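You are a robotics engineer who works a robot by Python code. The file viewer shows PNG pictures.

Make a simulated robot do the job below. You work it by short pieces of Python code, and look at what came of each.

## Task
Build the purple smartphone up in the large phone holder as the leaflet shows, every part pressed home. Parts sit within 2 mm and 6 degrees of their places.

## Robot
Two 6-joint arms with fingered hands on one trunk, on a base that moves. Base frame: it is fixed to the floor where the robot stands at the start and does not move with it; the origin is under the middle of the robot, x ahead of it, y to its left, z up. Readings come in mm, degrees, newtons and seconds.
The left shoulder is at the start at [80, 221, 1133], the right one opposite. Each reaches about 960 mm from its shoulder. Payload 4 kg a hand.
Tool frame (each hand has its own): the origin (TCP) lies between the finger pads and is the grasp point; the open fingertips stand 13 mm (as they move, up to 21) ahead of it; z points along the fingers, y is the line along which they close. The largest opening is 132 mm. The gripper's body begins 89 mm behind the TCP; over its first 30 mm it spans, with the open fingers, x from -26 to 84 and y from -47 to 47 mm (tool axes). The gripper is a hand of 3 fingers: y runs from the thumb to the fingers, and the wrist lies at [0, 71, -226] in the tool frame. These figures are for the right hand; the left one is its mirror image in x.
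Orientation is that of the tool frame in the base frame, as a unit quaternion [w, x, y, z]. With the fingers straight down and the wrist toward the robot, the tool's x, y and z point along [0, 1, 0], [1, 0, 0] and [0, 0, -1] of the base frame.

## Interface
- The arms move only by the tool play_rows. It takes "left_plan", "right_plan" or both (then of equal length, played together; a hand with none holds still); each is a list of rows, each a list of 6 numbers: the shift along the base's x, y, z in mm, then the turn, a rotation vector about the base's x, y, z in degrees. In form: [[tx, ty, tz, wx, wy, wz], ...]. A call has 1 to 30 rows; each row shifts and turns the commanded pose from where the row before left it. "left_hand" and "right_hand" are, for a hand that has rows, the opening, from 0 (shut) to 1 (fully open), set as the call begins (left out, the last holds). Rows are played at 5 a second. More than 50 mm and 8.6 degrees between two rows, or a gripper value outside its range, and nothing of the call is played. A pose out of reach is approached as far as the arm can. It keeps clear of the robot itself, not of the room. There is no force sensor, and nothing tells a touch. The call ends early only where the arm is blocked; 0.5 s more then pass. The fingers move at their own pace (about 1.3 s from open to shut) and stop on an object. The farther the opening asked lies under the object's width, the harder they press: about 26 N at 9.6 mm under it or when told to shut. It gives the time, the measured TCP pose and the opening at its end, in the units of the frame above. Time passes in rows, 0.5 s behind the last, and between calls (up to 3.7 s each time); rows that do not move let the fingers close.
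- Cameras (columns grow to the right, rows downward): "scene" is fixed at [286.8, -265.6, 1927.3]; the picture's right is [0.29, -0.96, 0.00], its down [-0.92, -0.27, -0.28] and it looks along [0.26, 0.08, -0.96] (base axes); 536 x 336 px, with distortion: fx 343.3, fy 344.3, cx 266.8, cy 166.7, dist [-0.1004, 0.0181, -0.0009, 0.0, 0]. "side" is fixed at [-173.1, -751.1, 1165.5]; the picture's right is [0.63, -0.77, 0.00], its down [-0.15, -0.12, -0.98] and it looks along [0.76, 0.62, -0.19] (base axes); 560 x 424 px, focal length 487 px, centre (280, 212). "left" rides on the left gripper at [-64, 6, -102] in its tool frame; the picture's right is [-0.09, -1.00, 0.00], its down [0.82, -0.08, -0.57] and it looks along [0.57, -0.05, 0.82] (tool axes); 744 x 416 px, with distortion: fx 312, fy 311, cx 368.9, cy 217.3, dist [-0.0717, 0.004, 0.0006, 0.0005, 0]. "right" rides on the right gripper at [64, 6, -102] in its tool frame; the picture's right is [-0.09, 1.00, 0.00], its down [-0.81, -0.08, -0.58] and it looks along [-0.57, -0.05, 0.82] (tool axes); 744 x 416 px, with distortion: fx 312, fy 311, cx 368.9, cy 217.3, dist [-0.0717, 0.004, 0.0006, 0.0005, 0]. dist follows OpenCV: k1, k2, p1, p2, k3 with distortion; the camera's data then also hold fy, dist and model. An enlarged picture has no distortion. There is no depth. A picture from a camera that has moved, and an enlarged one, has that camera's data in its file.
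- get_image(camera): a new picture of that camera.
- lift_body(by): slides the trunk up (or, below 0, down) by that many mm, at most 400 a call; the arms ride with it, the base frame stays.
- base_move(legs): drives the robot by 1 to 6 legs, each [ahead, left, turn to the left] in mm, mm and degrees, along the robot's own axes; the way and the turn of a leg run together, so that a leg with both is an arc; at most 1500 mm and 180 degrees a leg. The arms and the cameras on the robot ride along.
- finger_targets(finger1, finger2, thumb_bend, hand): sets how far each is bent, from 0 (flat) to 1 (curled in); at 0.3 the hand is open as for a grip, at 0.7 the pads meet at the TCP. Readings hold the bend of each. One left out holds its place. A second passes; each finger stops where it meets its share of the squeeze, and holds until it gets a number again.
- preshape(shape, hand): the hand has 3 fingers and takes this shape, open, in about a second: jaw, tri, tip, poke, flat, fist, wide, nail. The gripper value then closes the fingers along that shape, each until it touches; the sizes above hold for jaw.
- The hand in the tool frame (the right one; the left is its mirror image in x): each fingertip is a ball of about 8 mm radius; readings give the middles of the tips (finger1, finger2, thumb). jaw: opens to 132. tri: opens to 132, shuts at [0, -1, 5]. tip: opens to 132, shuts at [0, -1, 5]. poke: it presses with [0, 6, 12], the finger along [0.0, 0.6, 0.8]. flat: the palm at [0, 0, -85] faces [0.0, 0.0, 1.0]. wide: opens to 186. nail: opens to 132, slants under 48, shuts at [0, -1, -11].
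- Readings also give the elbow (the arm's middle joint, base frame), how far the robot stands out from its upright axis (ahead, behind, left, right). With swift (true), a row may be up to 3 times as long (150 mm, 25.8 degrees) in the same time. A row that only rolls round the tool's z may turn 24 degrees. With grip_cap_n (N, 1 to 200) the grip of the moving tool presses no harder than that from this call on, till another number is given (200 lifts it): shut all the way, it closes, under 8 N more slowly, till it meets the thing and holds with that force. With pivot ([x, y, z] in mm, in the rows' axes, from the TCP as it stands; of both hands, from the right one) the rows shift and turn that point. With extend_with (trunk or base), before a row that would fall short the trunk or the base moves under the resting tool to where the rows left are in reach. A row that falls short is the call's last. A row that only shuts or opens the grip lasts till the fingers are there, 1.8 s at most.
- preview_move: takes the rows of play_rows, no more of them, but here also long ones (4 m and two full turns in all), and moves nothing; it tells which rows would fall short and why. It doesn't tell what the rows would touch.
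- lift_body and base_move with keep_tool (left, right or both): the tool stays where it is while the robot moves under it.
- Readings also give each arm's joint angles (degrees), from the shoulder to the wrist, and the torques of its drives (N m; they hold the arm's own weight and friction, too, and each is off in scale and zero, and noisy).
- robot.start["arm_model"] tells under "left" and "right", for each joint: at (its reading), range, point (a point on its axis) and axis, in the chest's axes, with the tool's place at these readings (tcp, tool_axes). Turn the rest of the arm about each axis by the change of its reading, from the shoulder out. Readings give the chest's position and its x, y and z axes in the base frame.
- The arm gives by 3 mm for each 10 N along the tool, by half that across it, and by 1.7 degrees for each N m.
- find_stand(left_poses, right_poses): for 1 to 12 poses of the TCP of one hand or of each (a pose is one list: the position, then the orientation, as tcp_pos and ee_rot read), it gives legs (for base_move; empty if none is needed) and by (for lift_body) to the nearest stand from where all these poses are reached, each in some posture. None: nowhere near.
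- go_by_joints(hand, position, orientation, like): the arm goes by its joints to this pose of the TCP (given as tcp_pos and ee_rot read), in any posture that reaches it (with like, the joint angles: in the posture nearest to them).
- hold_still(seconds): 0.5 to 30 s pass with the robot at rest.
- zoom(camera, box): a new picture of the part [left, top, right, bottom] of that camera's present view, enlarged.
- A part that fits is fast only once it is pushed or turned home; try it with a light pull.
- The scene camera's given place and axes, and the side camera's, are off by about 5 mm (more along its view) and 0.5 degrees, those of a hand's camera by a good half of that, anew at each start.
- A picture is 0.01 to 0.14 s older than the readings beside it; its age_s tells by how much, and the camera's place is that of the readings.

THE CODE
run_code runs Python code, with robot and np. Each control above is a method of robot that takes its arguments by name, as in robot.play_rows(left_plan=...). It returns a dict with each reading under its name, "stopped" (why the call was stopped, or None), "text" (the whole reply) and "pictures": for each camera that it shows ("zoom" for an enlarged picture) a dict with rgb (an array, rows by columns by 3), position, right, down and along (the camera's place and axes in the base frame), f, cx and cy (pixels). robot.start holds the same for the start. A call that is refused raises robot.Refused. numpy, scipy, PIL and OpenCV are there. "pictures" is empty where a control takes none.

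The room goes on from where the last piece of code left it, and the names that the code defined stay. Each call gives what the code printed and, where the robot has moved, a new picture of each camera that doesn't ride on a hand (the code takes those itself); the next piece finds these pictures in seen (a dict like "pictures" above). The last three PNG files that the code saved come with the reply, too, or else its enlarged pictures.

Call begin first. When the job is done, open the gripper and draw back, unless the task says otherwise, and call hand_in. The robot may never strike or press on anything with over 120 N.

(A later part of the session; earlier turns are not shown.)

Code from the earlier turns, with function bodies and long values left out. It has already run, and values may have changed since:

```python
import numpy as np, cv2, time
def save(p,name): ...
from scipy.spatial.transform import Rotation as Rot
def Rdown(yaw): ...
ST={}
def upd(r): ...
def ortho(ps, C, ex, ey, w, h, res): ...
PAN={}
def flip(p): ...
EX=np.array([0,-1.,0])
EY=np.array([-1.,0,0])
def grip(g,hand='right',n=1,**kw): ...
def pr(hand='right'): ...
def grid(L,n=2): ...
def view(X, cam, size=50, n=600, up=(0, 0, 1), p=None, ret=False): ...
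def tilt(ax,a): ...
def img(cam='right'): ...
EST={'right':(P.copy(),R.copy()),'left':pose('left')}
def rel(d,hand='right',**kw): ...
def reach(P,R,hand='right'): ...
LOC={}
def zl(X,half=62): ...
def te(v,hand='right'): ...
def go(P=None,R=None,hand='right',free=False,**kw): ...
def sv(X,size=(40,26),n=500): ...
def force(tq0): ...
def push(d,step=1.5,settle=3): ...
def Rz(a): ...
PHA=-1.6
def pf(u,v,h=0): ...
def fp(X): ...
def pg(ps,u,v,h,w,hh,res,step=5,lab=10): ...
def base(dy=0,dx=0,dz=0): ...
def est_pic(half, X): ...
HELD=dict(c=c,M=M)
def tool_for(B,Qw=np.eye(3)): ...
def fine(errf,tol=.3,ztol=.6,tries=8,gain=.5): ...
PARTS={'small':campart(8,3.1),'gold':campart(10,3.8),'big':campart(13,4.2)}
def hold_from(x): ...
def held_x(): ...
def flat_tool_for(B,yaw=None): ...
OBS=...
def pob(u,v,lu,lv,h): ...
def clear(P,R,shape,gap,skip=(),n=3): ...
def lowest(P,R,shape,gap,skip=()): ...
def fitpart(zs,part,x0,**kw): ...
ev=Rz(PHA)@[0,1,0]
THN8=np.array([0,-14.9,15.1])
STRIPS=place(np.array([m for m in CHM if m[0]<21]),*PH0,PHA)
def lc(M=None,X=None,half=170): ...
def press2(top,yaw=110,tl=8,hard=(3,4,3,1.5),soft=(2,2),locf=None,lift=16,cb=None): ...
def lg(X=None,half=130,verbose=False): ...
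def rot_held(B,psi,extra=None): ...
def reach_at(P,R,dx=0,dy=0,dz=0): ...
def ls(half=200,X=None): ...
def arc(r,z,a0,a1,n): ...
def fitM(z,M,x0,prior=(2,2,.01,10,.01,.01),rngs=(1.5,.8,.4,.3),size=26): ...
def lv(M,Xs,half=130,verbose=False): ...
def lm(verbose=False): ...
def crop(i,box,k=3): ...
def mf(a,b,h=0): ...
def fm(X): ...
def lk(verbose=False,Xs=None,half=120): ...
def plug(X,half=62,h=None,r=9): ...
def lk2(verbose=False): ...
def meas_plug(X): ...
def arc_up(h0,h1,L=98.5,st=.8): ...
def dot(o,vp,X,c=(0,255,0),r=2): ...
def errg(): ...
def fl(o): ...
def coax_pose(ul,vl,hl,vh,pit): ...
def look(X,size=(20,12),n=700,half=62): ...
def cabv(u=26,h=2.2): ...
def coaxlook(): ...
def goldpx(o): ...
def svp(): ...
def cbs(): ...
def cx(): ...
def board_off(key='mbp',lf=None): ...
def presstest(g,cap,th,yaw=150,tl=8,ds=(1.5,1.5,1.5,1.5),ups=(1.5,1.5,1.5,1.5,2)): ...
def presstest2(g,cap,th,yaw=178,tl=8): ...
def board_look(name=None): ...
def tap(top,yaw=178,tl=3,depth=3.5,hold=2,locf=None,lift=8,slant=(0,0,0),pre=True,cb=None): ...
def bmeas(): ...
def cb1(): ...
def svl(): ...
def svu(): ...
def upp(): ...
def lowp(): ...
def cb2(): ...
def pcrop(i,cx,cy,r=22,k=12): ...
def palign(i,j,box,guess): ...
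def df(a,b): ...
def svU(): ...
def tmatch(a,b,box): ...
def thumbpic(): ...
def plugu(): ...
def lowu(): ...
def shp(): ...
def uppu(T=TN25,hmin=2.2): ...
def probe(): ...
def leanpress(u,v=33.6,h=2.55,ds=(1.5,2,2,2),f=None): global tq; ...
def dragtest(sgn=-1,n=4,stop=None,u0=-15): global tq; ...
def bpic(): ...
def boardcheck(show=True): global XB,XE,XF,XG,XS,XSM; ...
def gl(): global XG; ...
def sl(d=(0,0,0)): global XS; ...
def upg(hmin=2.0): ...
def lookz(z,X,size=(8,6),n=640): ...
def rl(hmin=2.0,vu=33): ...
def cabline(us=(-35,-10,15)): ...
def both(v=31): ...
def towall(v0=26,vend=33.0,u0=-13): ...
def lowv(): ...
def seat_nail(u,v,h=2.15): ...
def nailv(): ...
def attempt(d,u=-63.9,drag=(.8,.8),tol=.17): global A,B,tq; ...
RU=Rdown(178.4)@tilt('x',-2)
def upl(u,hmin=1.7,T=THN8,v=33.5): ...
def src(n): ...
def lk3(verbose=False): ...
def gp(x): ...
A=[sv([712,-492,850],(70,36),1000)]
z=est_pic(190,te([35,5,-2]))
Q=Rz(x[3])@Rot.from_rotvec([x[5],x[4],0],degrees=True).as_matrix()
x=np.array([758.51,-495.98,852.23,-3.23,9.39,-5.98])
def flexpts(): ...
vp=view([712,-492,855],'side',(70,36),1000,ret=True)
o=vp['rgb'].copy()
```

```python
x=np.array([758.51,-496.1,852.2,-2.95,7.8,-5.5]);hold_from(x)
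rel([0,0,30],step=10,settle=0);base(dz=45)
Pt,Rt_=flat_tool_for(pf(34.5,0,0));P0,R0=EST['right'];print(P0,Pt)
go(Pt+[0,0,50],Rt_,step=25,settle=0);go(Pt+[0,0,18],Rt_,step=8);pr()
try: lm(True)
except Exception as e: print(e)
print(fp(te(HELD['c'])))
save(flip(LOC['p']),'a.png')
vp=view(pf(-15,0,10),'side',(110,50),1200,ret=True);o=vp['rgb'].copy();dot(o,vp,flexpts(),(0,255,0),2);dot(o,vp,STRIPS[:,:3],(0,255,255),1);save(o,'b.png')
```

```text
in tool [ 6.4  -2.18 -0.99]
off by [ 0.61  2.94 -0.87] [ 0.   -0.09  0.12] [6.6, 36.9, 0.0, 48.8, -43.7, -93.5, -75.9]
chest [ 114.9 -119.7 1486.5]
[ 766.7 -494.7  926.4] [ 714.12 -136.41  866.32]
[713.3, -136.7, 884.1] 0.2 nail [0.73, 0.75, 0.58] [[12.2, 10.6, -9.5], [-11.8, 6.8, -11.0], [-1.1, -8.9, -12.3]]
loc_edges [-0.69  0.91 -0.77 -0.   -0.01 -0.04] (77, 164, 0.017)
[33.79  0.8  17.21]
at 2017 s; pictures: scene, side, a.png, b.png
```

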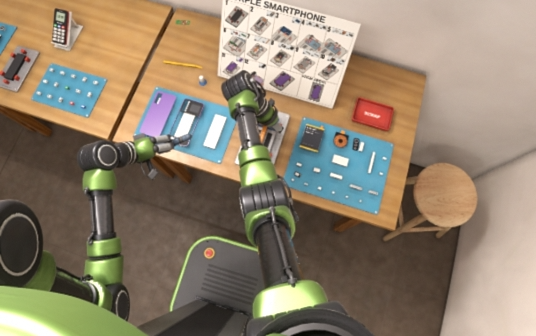

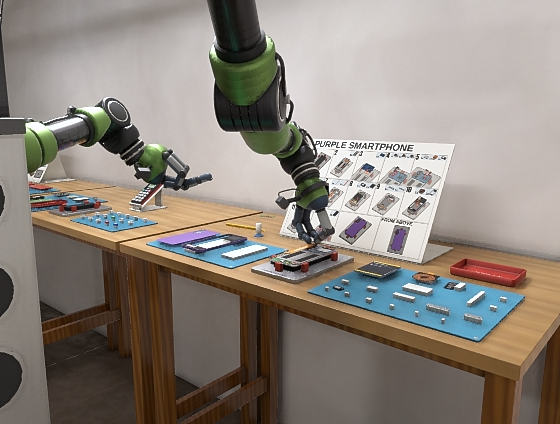

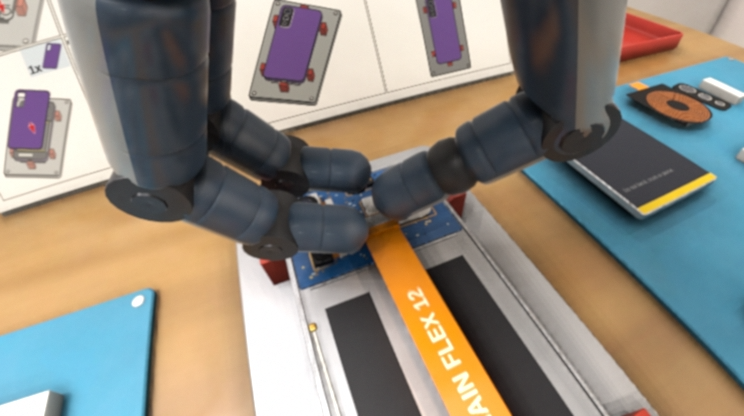

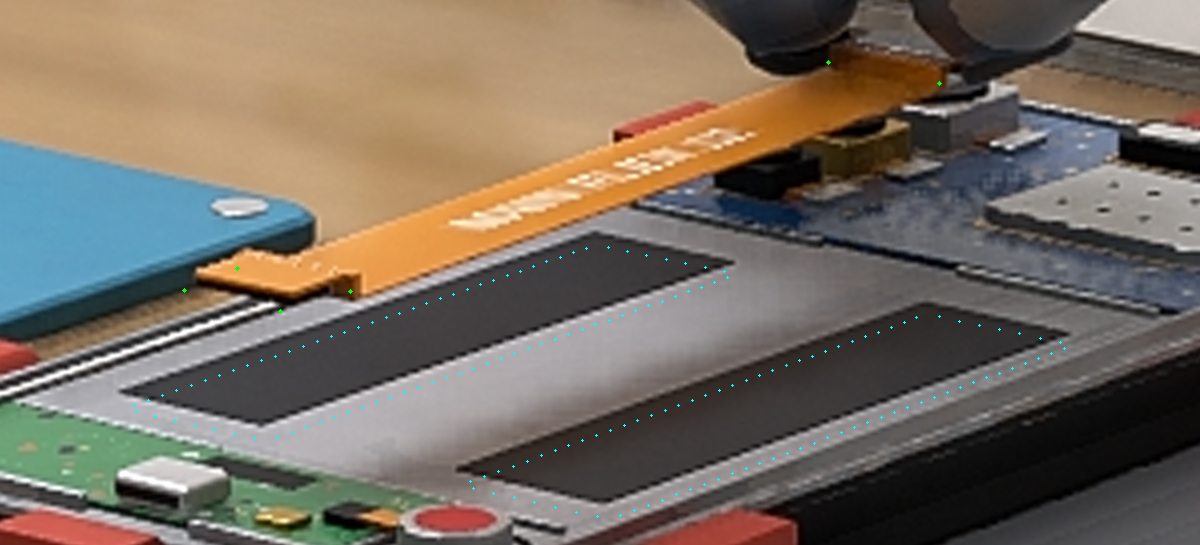

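```python
Qw=Rz(PHA+.3)@Rot.from_rotvec([0,-.8,0],degrees=True).as_matrix();Bt=pf(33.9,0,3.2);Pt,Rt_=tool_for(Bt,Qw)
go(Pt+[0,0,6],Rt_,step=4);lm();go(Pt+[0,0,1.5],Rt_,step=2);
fine(lambda:(lm() and Bt-te(HELD['c'])),tol=.4,ztol=.5,gain=.6,tries=5)
print([fp(p).round(1) for p in flexpts()])
z=zl(te([30,5,-2]),190);x=fitpart(z,PARTS['flexh'],held_x(),prior=(1,1,.3,2,.5,1),rngs=(1,.8,.4),mask=True,name='a.png',size=100);print(fp(x[:3]))
vp=view(pf(-15,0,3),'side',(110,44),1400,ret=True);o=vp['rgb'].copy();dot(o,vp,np.array(flexpts())+[0,0,1.2],(0,255,0),2);dot(o,vp,STRIPS[:,:3]+[0,0,1.2],(0,255,255),1);save(o,'b.png')
```

```text
e [ 0.28  0.32 -2.5 ];  e [ 0.15 -0.14 -0.75];  e [-0.21  0.45  0.12];  e [-0.3   0.02 -0.05]; ok
[array([30. ,  6.4,  5.5]), array([30. , -6.5,  5.5]), array([-58.3,   6. ,   4.5]), array([-58.3,  -6.9,   4.5]), array([-66.8,   5.1,   4.4]), array([-66.8,  -5.9,   4.4])]
fit [ 707.09 -136.32  869.68   -0.91   -0.18   -1.06] (84, 112, 0.033)
[34.3   0.14  3.48]
at 2022 s; pictures: scene, side, a.png, b.png
```

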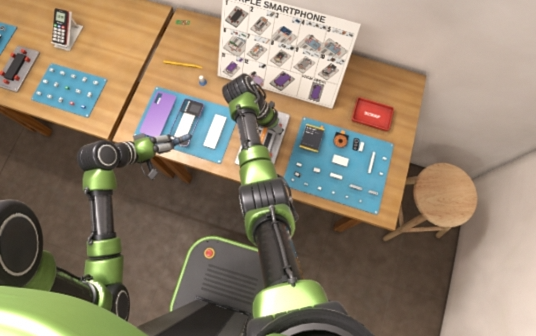

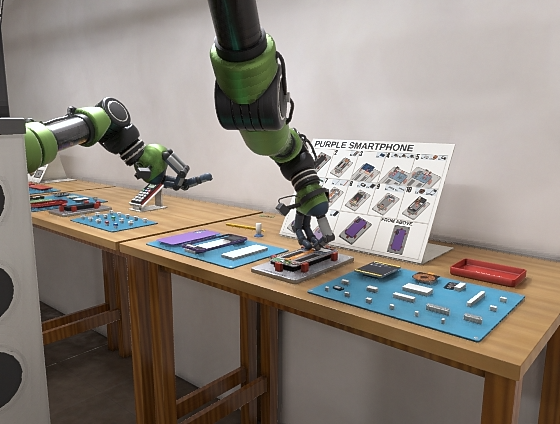

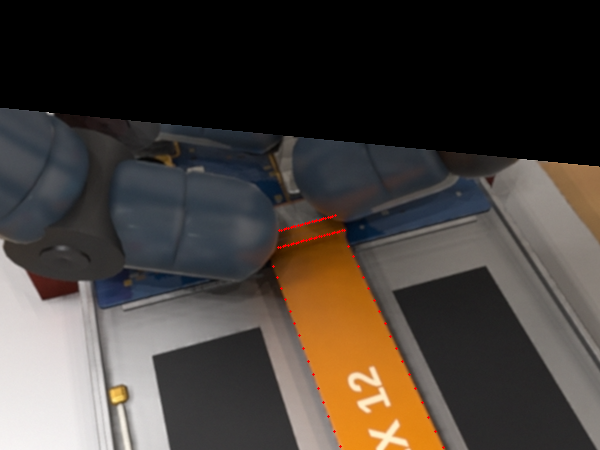

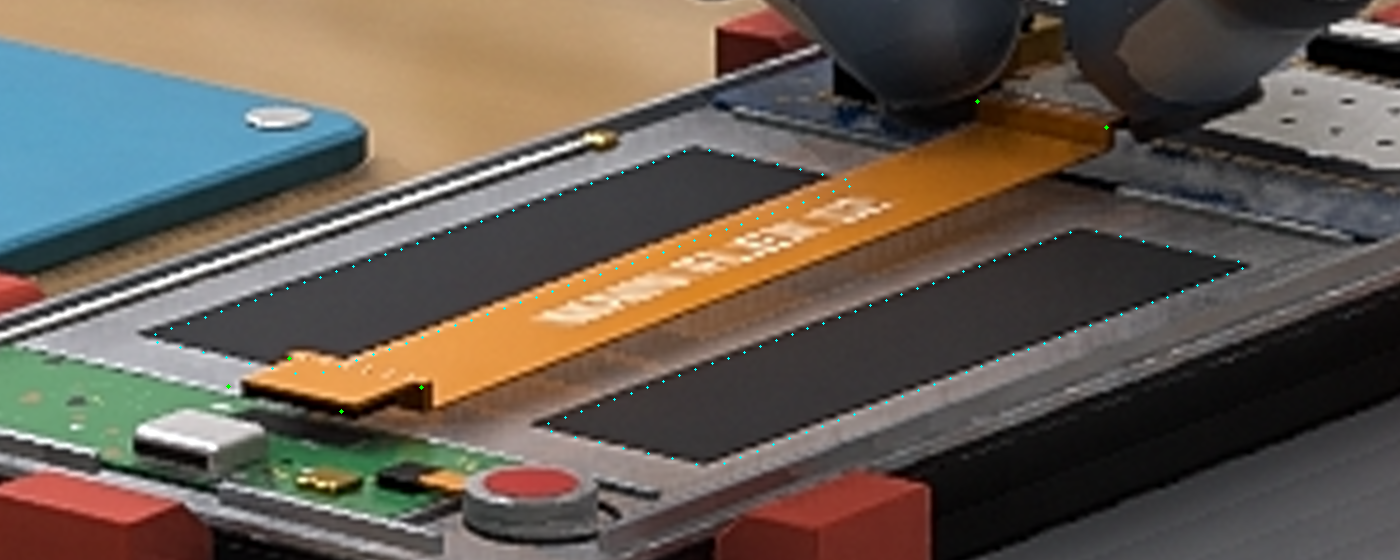

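```python
Qw=Rz(PHA+.3)@Rot.from_rotvec([0,-1.3,0],degrees=True).as_matrix();c=te(HELD['c']);P2,R2=tool_for(c+[0,0,-.6],Qw);go(P2,R2,step=.6,astep=.5)
grip(.09);pr();push([0,0,4],step=2,settle=0);rel([0,0,22],step=8)
upd(robot.preshape(shape='jaw',hand='right'));go(pf(5,0,30),Rdown(92),step=10,right_hand=.5);lm(True)
a=pg([zl(pf(33,0,2),80)],33,0,2.3,24,20,.04,1,5)
go(pf(-30,0,28),Rdown(92),step=10);lg()
b=pg([zl(pf(-62,0,2),80)],-62,0,2.3,24,20,.04,1,5)
save(grid([a,b]),'a.png');save(sv(pf(-15,0,3),(110,44),1400),'b.png')
```

```text
[712.9, -138.0, 869.6] 13.0 nail [0.72, 0.72, 0.51] [[11.7, 14.1, -10.9], [-12.2, 14.7, -9.7], [0.0, -15.8, -11.9]]
loc_edges [-0.1   0.21  0.49  0.    0.01  0.03] (153, 164, 0.023)
at 2031 s; pictures: scene, side, a.png, b.png
```

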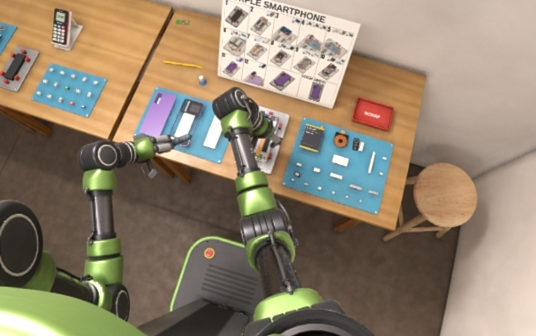

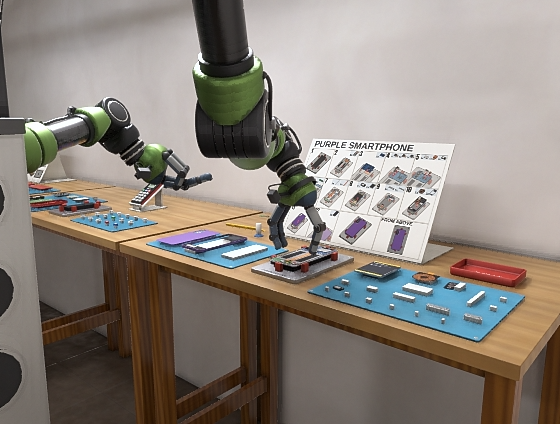

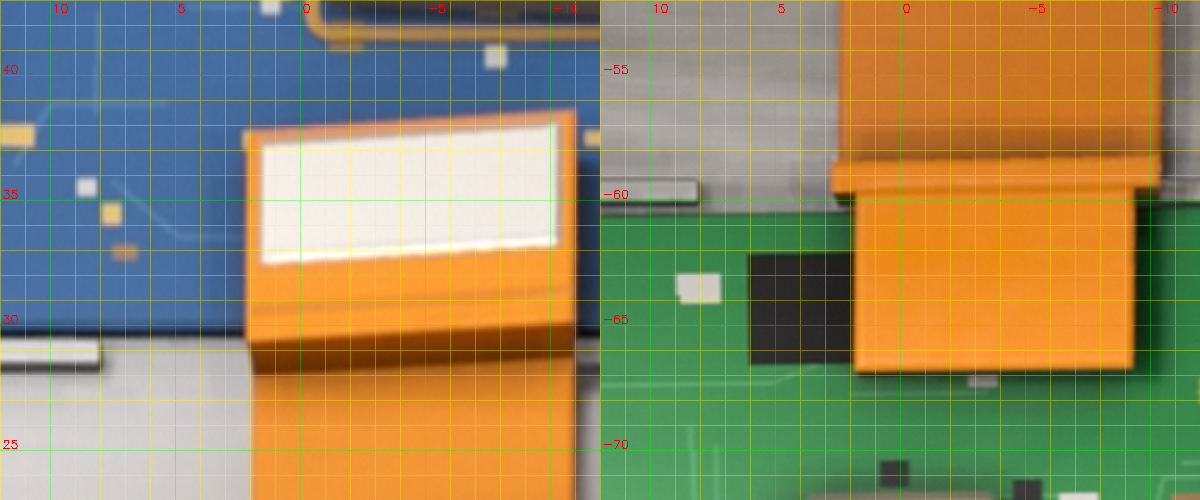

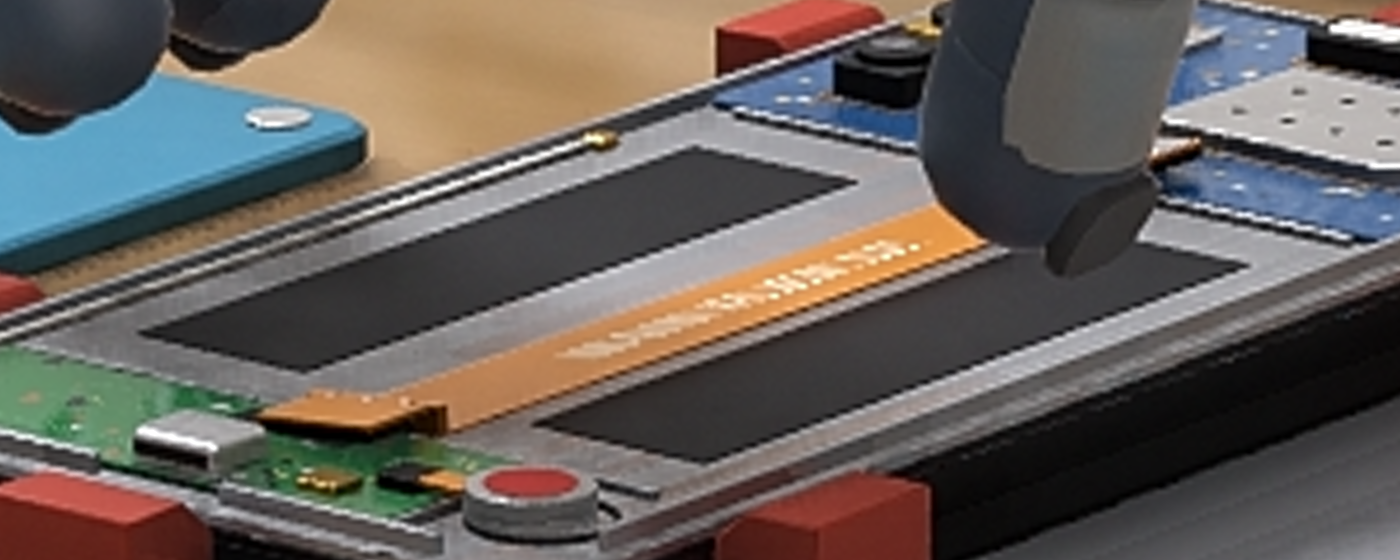

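```python
def flexv(us=(-45,15),h=.4):
    out=[]
    for u in us:
        z=zl(pf(u,0,h),80);o=ortho([z],pf(u,0,h),Rz(PHA)@EX,Rz(PHA)@EY,26,4,.04).astype(int);m=((o[...,0]-o[...,2]>60)).mean(0)>.5;i=np.nonzero(m)[0]
        out.append((round(13-i.min()*.04,2),round(13-i.max()*.04,2)) if len(i) else None)
    return out
top=pf(-14,-4.0,.65);Pp=top-RU@THN8
go(pf(-20,0,40),Rdown(135),step=10,astep=8,right_hand=.08);grip(.08,grip_cap_n=200)
go(Pp+[0,0,12],RU,step=8,astep=8);ls();go(Pp+[0,0,2],RU,step=4);ls();tq=ST['right_joint torques'];print(flexv(),fp(te(THN8)))
push(list((top-te(THN8))*[.7,.7,1]),step=1);push([0,0,-.9]);print(force(tq))
for k in range(2):
    push(list(ev*1.3),step=.6,settle=2);keep=EST['right'];ls();print(flexv(),fp(te(THN8)),round(force(tq),1));EST['right']=keep
save(LOC['p'],'a.png')
```

```text
[None, (np.float64(1.96), np.float64(-11.0))] [-14.06  -4.69   2.32]
1.8366312270514904
[None, (np.float64(2.84), np.float64(-10.88))] [-14.28  -3.91   1.18] 2.8
[None, (np.float64(2.52), np.float64(-10.08))] [-14.21  -1.6    0.47] 2.2
at 2042 s; pictures: scene, side, a.png
```

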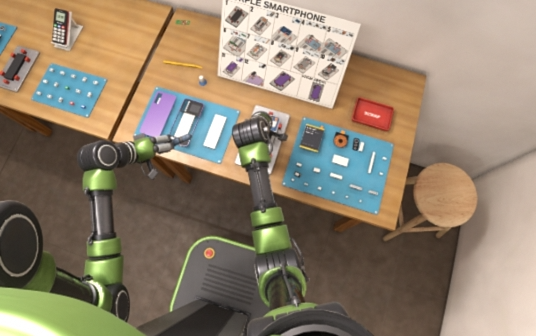

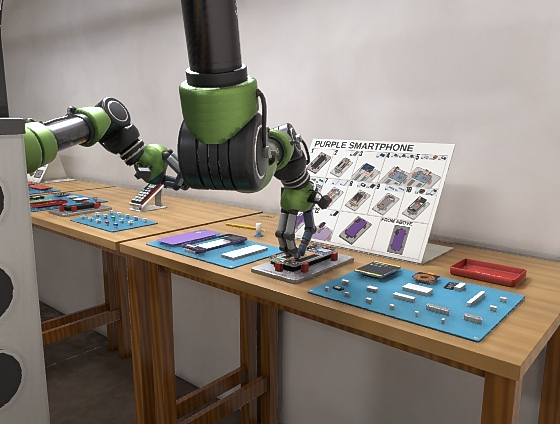

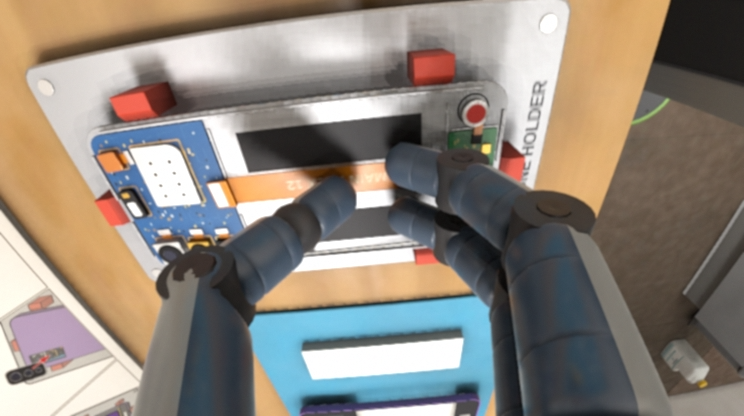

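```python
def fxl():
    keep=EST['right'];ls();o=pg([zl(pf(28,0,1),100)],28,0,1.2,26,22,.05,1,5);print(flexv((15,)),fp(te(THN8)),round(force(tq),1));EST['right']=keep;return o
A=[fxl()]
for k in range(2):
    push(list(ev*1.3),step=.6,settle=2);A.append(fxl())
save(grid(A,3),'a.png')
```

```text
[(np.float64(2.52), np.float64(-10.08))] [-14.2   -1.6    0.46] 2.2
[(np.float64(2.6), np.float64(-9.96))] [-14.43  -0.58   1.03] 2.2
[(np.float64(2.64), np.float64(-9.92))] [-14.3    0.83   0.22] 0.6
at 2044 s; pictures: scene, side, a.png
```

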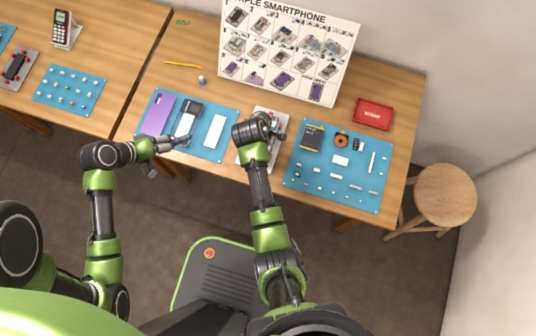

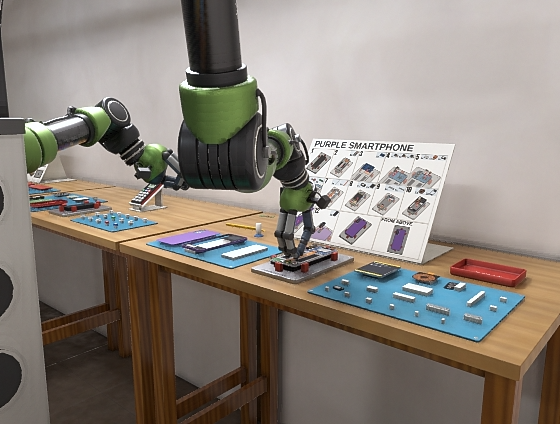

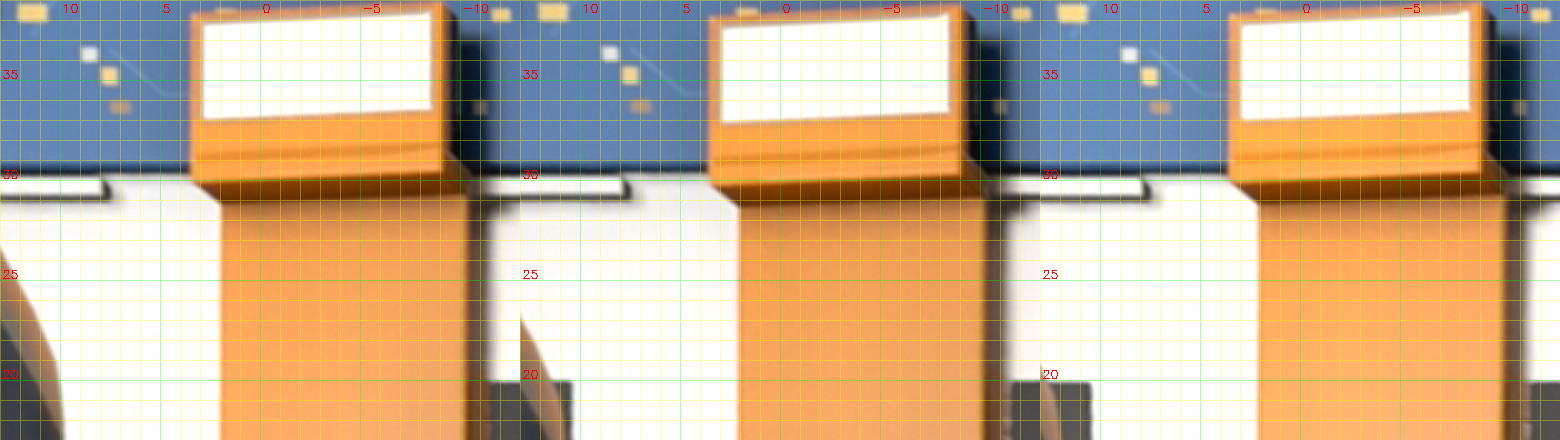

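```python
push([0,0,3],step=1,settle=0);rel([0,0,6],step=4)
OBS['flex']=pob(-14,-3.5,105,13,.9)
R=Rdown(178.4)@tilt('x',-4);top=pf(33,-16.5,1.45);Pp=top-R@THN8;print(clear(Pp,R,'jaw',10.5,n=4),clear(Pp+ev*6,R,'jaw',10.5,n=4))
go(Pp+[0,0,8],R,step=8);ls();go(Pp+[0,0,2],R,step=3);ls();tq=ST['right_joint torques']
push(list((top-te(THN8))*[.8,.8,1]),step=1);A=[fxl()]
for s in (2.5,1.3):
    push(list(ev*s),step=.6,settle=2);A.append(fxl())
save(grid(A,3),'a.png')
```

```text
[(0.5, 'board', 'thn'), (1.5, 'floor', 'thn'), (2.3, 'flex', 'thn'), (3.0, 'wallR', 'f1n')] [(0.5, 'board', 'thn'), (0.6, 'flex', 'thn'), (1.5, 'floor', 'thn'), (5.8, 'shield', 'th')]
[(np.float64(2.6), np.float64(-10.48))] [ 33.64 -16.28   1.56] 0.6
[(np.float64(4.88), np.float64(-8.12))] [ 33.09 -13.45   1.76] -1.0
[(np.float64(5.92), np.float64(-7.12))] [ 32.91 -12.32   1.2 ] -1.2
at 2053 s; pictures: scene, side, a.png
```

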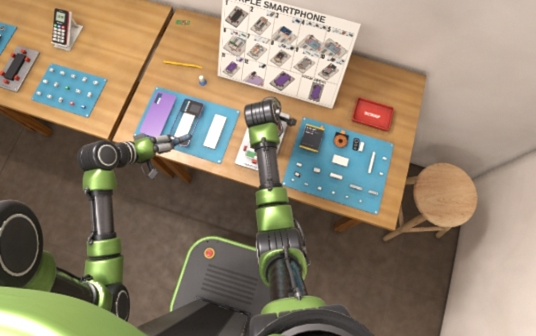

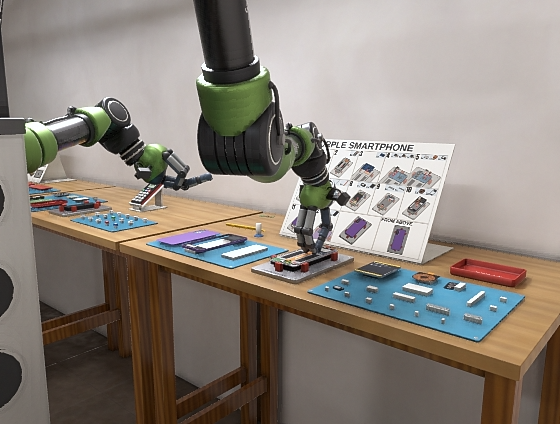

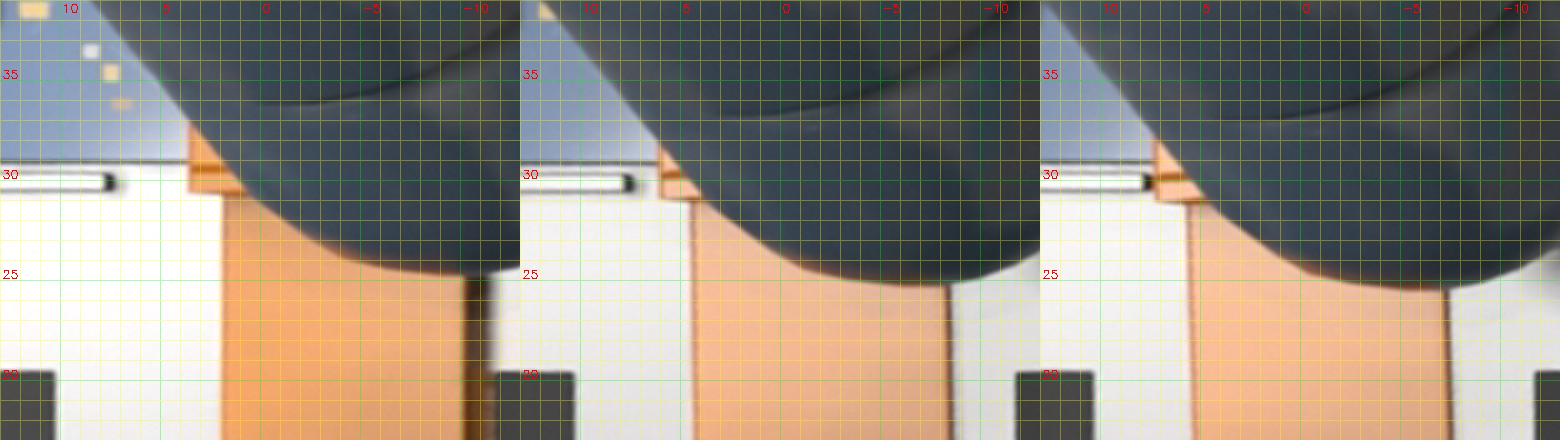

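```python
push(list(-ev*1+[0,0,2]),step=1,settle=0);rel([0,0,14],step=6)
R=Rdown(95)@tilt('x',-7);top=pf(-62.5,-13,1.45);Pp=top-R@THN8;print(clear(Pp,R,'jaw',10.5,n=4),clear(Pp+ev*6,R,'jaw',10.5,n=4))
go(pf(-30,0,36),Rdown(120),step=12,astep=8,settle=0);go(Pp+[0,0,14],R,step=8,astep=8);lc()
b=pg([zl(pf(-62,0,2),80)],-62,-4,2.3,34,24,.04,1,5);print(flexv((-45,-20,15)))
save(b,'a.png');save(sv(pf(-15,0,3),(110,44),1400),'b.png')
```

```text
[(0.5, 'gb', 'thn'), (1.5, 'floor', 'thn'), (2.0, 'flex', 'thn'), (2.3, 'mot_c', 'thn')] [(0.5, 'gb', 'thn'), (0.6, 'flex', 'thn'), (1.5, 'floor', 'thn'), (3.0, 'wallB', 'f1n')]
[(np.float64(3.84), np.float64(-2.6)), (np.float64(4.8), np.float64(-8.32)), (np.float64(6.12), np.float64(-7.04))]
at 2059 s; pictures: scene, side, a.png, b.png
```

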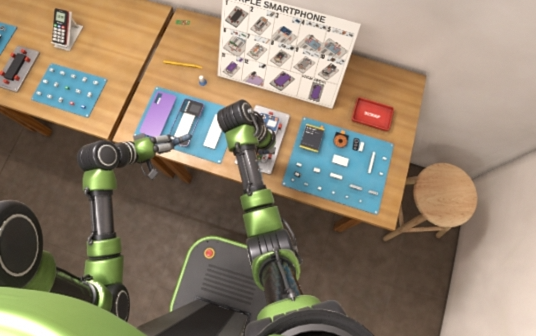

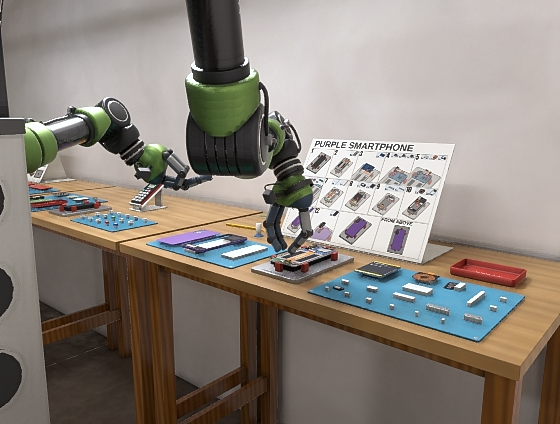

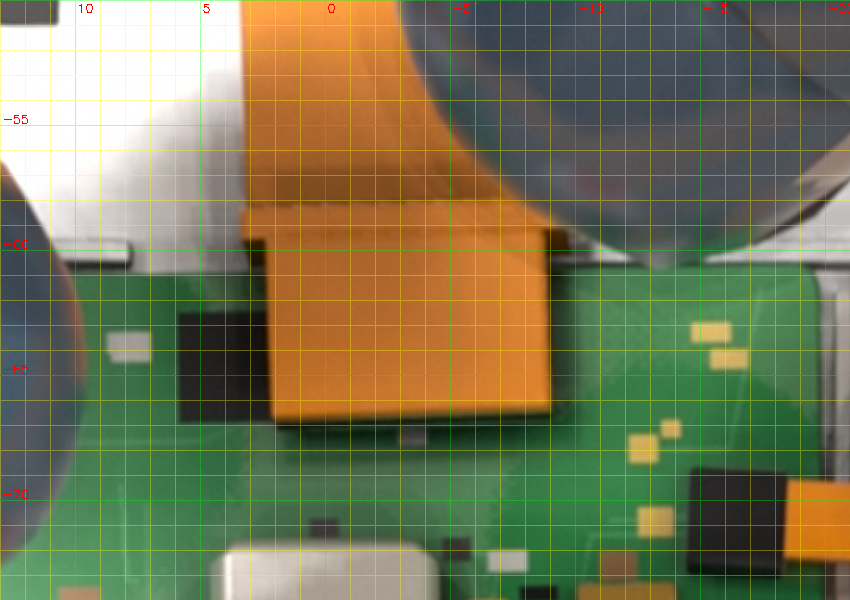

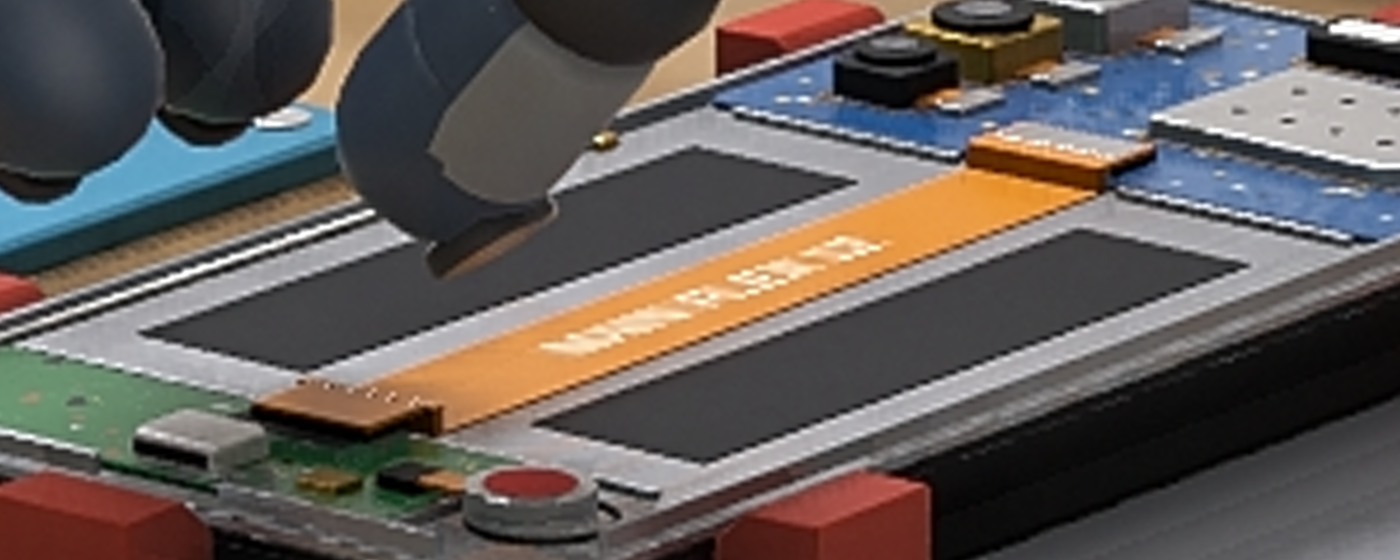

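```python
def fxb():
    keep=EST['right'];lg();o=pg([zl(pf(-62,0,2),80)],-62,-1,2.3,26,18,.05,1,5);print(fp(te(THN8)),round(force(tq),1));EST['right']=keep;return o
top=pf(-63.5,-11.5,1.5);Pp=top-R@THN8
go(Pp+[0,0,2.5],R,step=4);lg();tq=ST['right_joint torques'];push(list((top-te(THN8))*[.8,.8,1]),step=1);A=[fxb()]
for s in (2.2,1.2):
    push(list(ev*s),step=.6,settle=2);A.append(fxb())
save(grid(A,3),'a.png')
```

```text
[-64.59 -11.81   1.6 ] 0.5
[-64.29  -9.32   1.  ] -1.2
[-64.28  -9.02   1.23] -1.2
at 2064 s; pictures: scene, side, a.png
```

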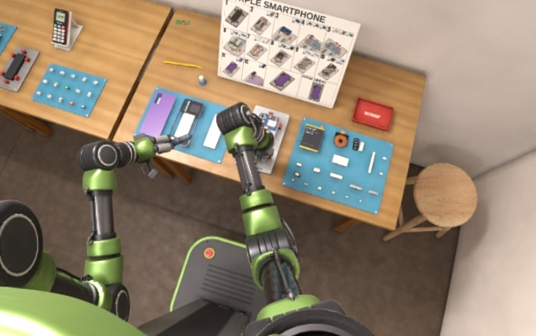

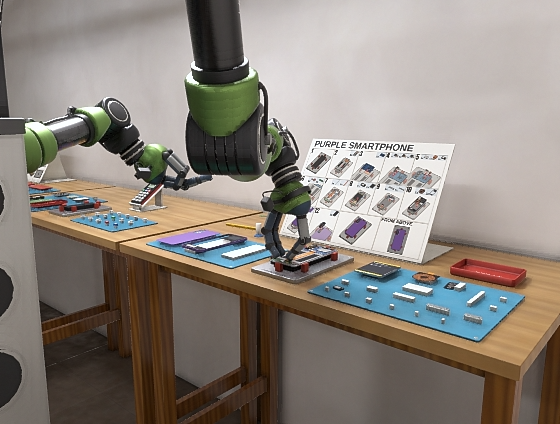

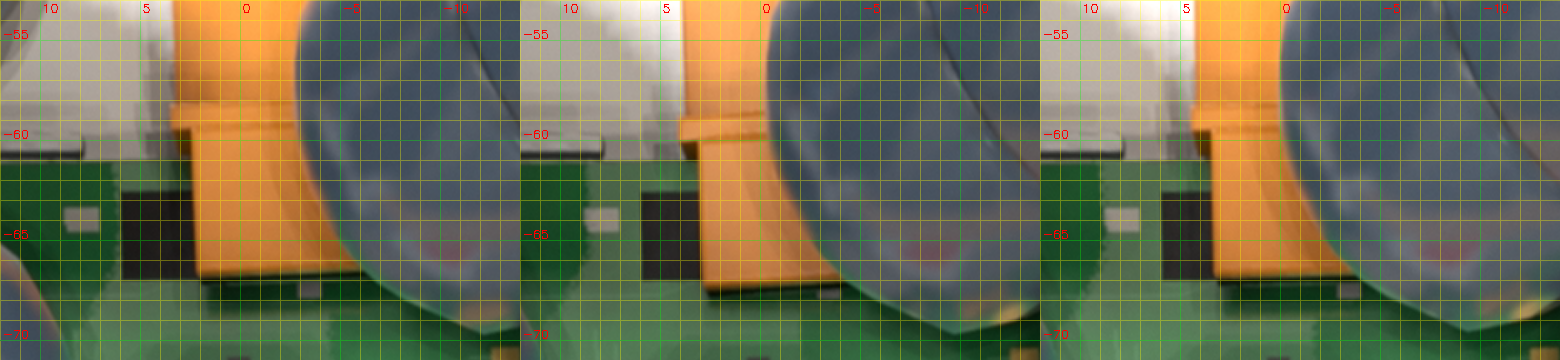

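```python
A=[]
for s in (.9,.7):
    push(list(ev*s),step=.6,settle=2);A.append(fxb())
save(grid(A,3),'a.png')
```

```text
[-64.63  -7.81   1.77] -0.8
[-64.74  -7.54   1.34] -0.8
at 2066 s; pictures: scene, side, a.png
```

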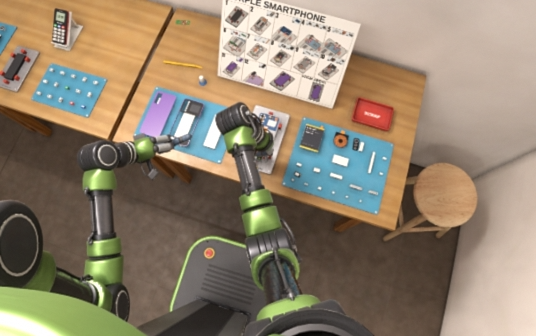

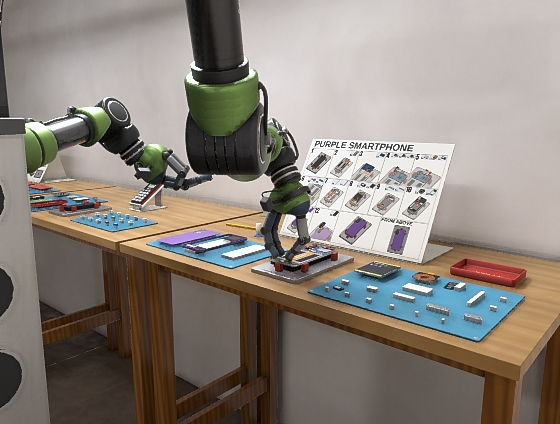

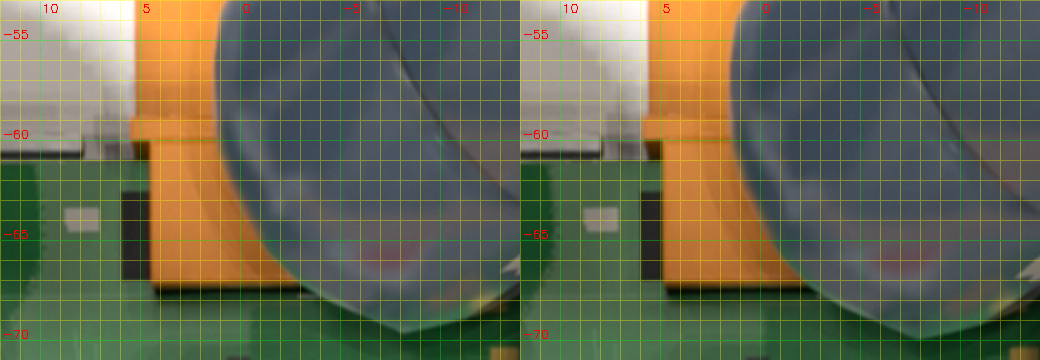

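```python
push(list(-ev*.8+[0,0,2.5]),step=1,settle=0);rel([0,0,14],step=6)
def flexends():
    go(pf(-28,0,30),Rdown(95),step=10,astep=8,right_hand=.45);lg();b=pg([zl(pf(-62,0,2),70)],-62,0,2.3,20,16,.04,1,5)
    go(pf(20,0,30),Rdown(95),step=14);lm();a=pg([zl(pf(34,0,2),70)],34,0,2.3,20,16,.04,1,5);return [a,b]
F0=flexends()
go(pf(-14,0,32),Rdown(140),step=12,astep=8,right_hand=.08,settle=0)
tap(pf(-14,0,.25),178.4,3,3.5,hold=2,lift=16)
F1=flexends();save(grid(F0+F1,2),'a.png')
```

```text
tap F 8.1
at 2085 s; pictures: scene, side, a.png
```

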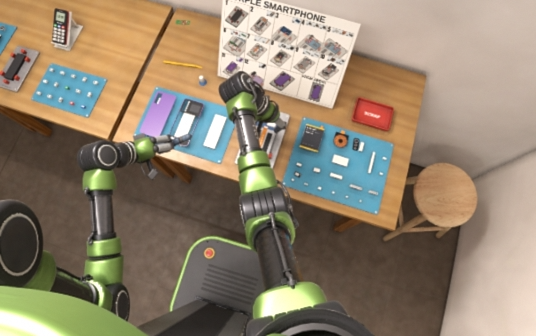

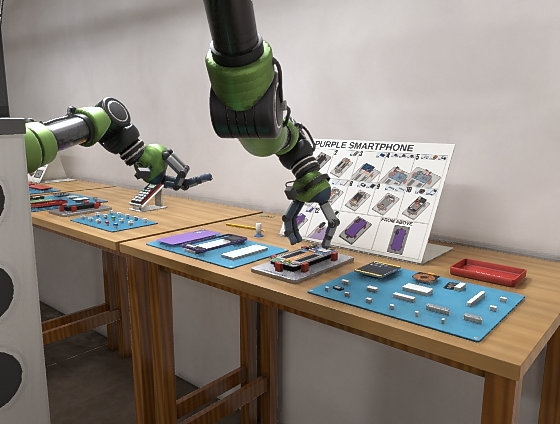

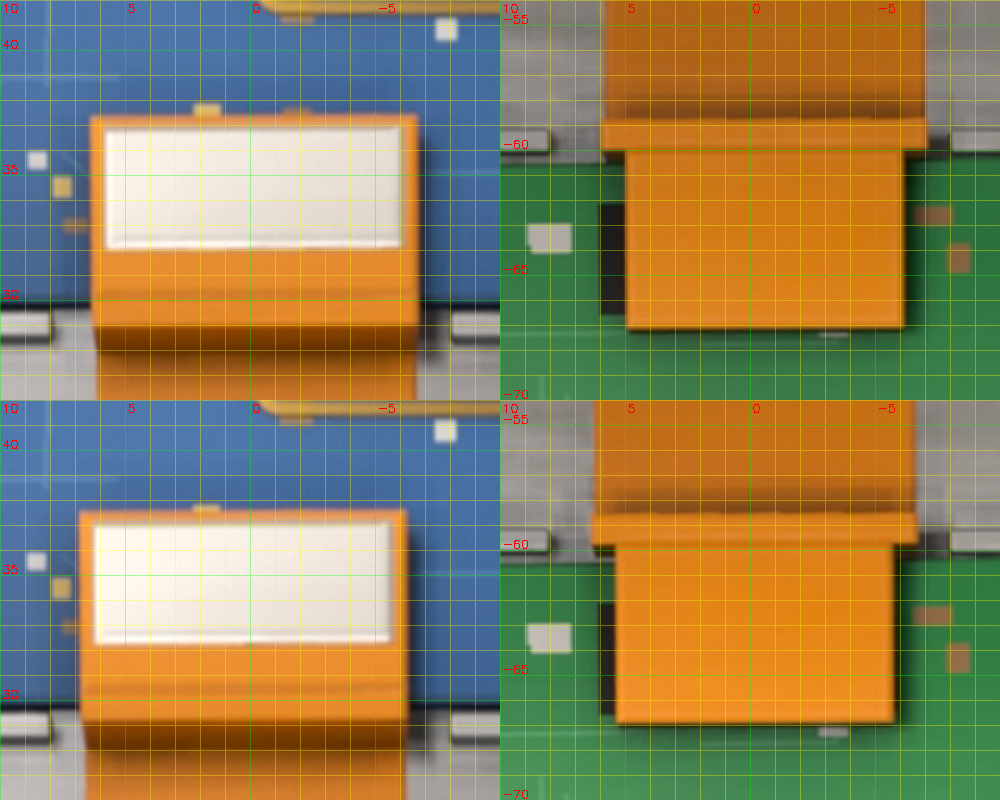

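```python
OBS['flex']=pob(-14.7,0,88,13,.3);OBS['flex_u']=pob(33.4,0,8.4,13,2.45);OBS['flex_l']=pob(-62.7,0,8.4,13,2.3)
save(grid([cv2.resize(PAN[i],(640,640)) for i in (3,4,5,6,10,11)],3),'a.png')
```

```text
at 2085 s; pictures: a.png
```

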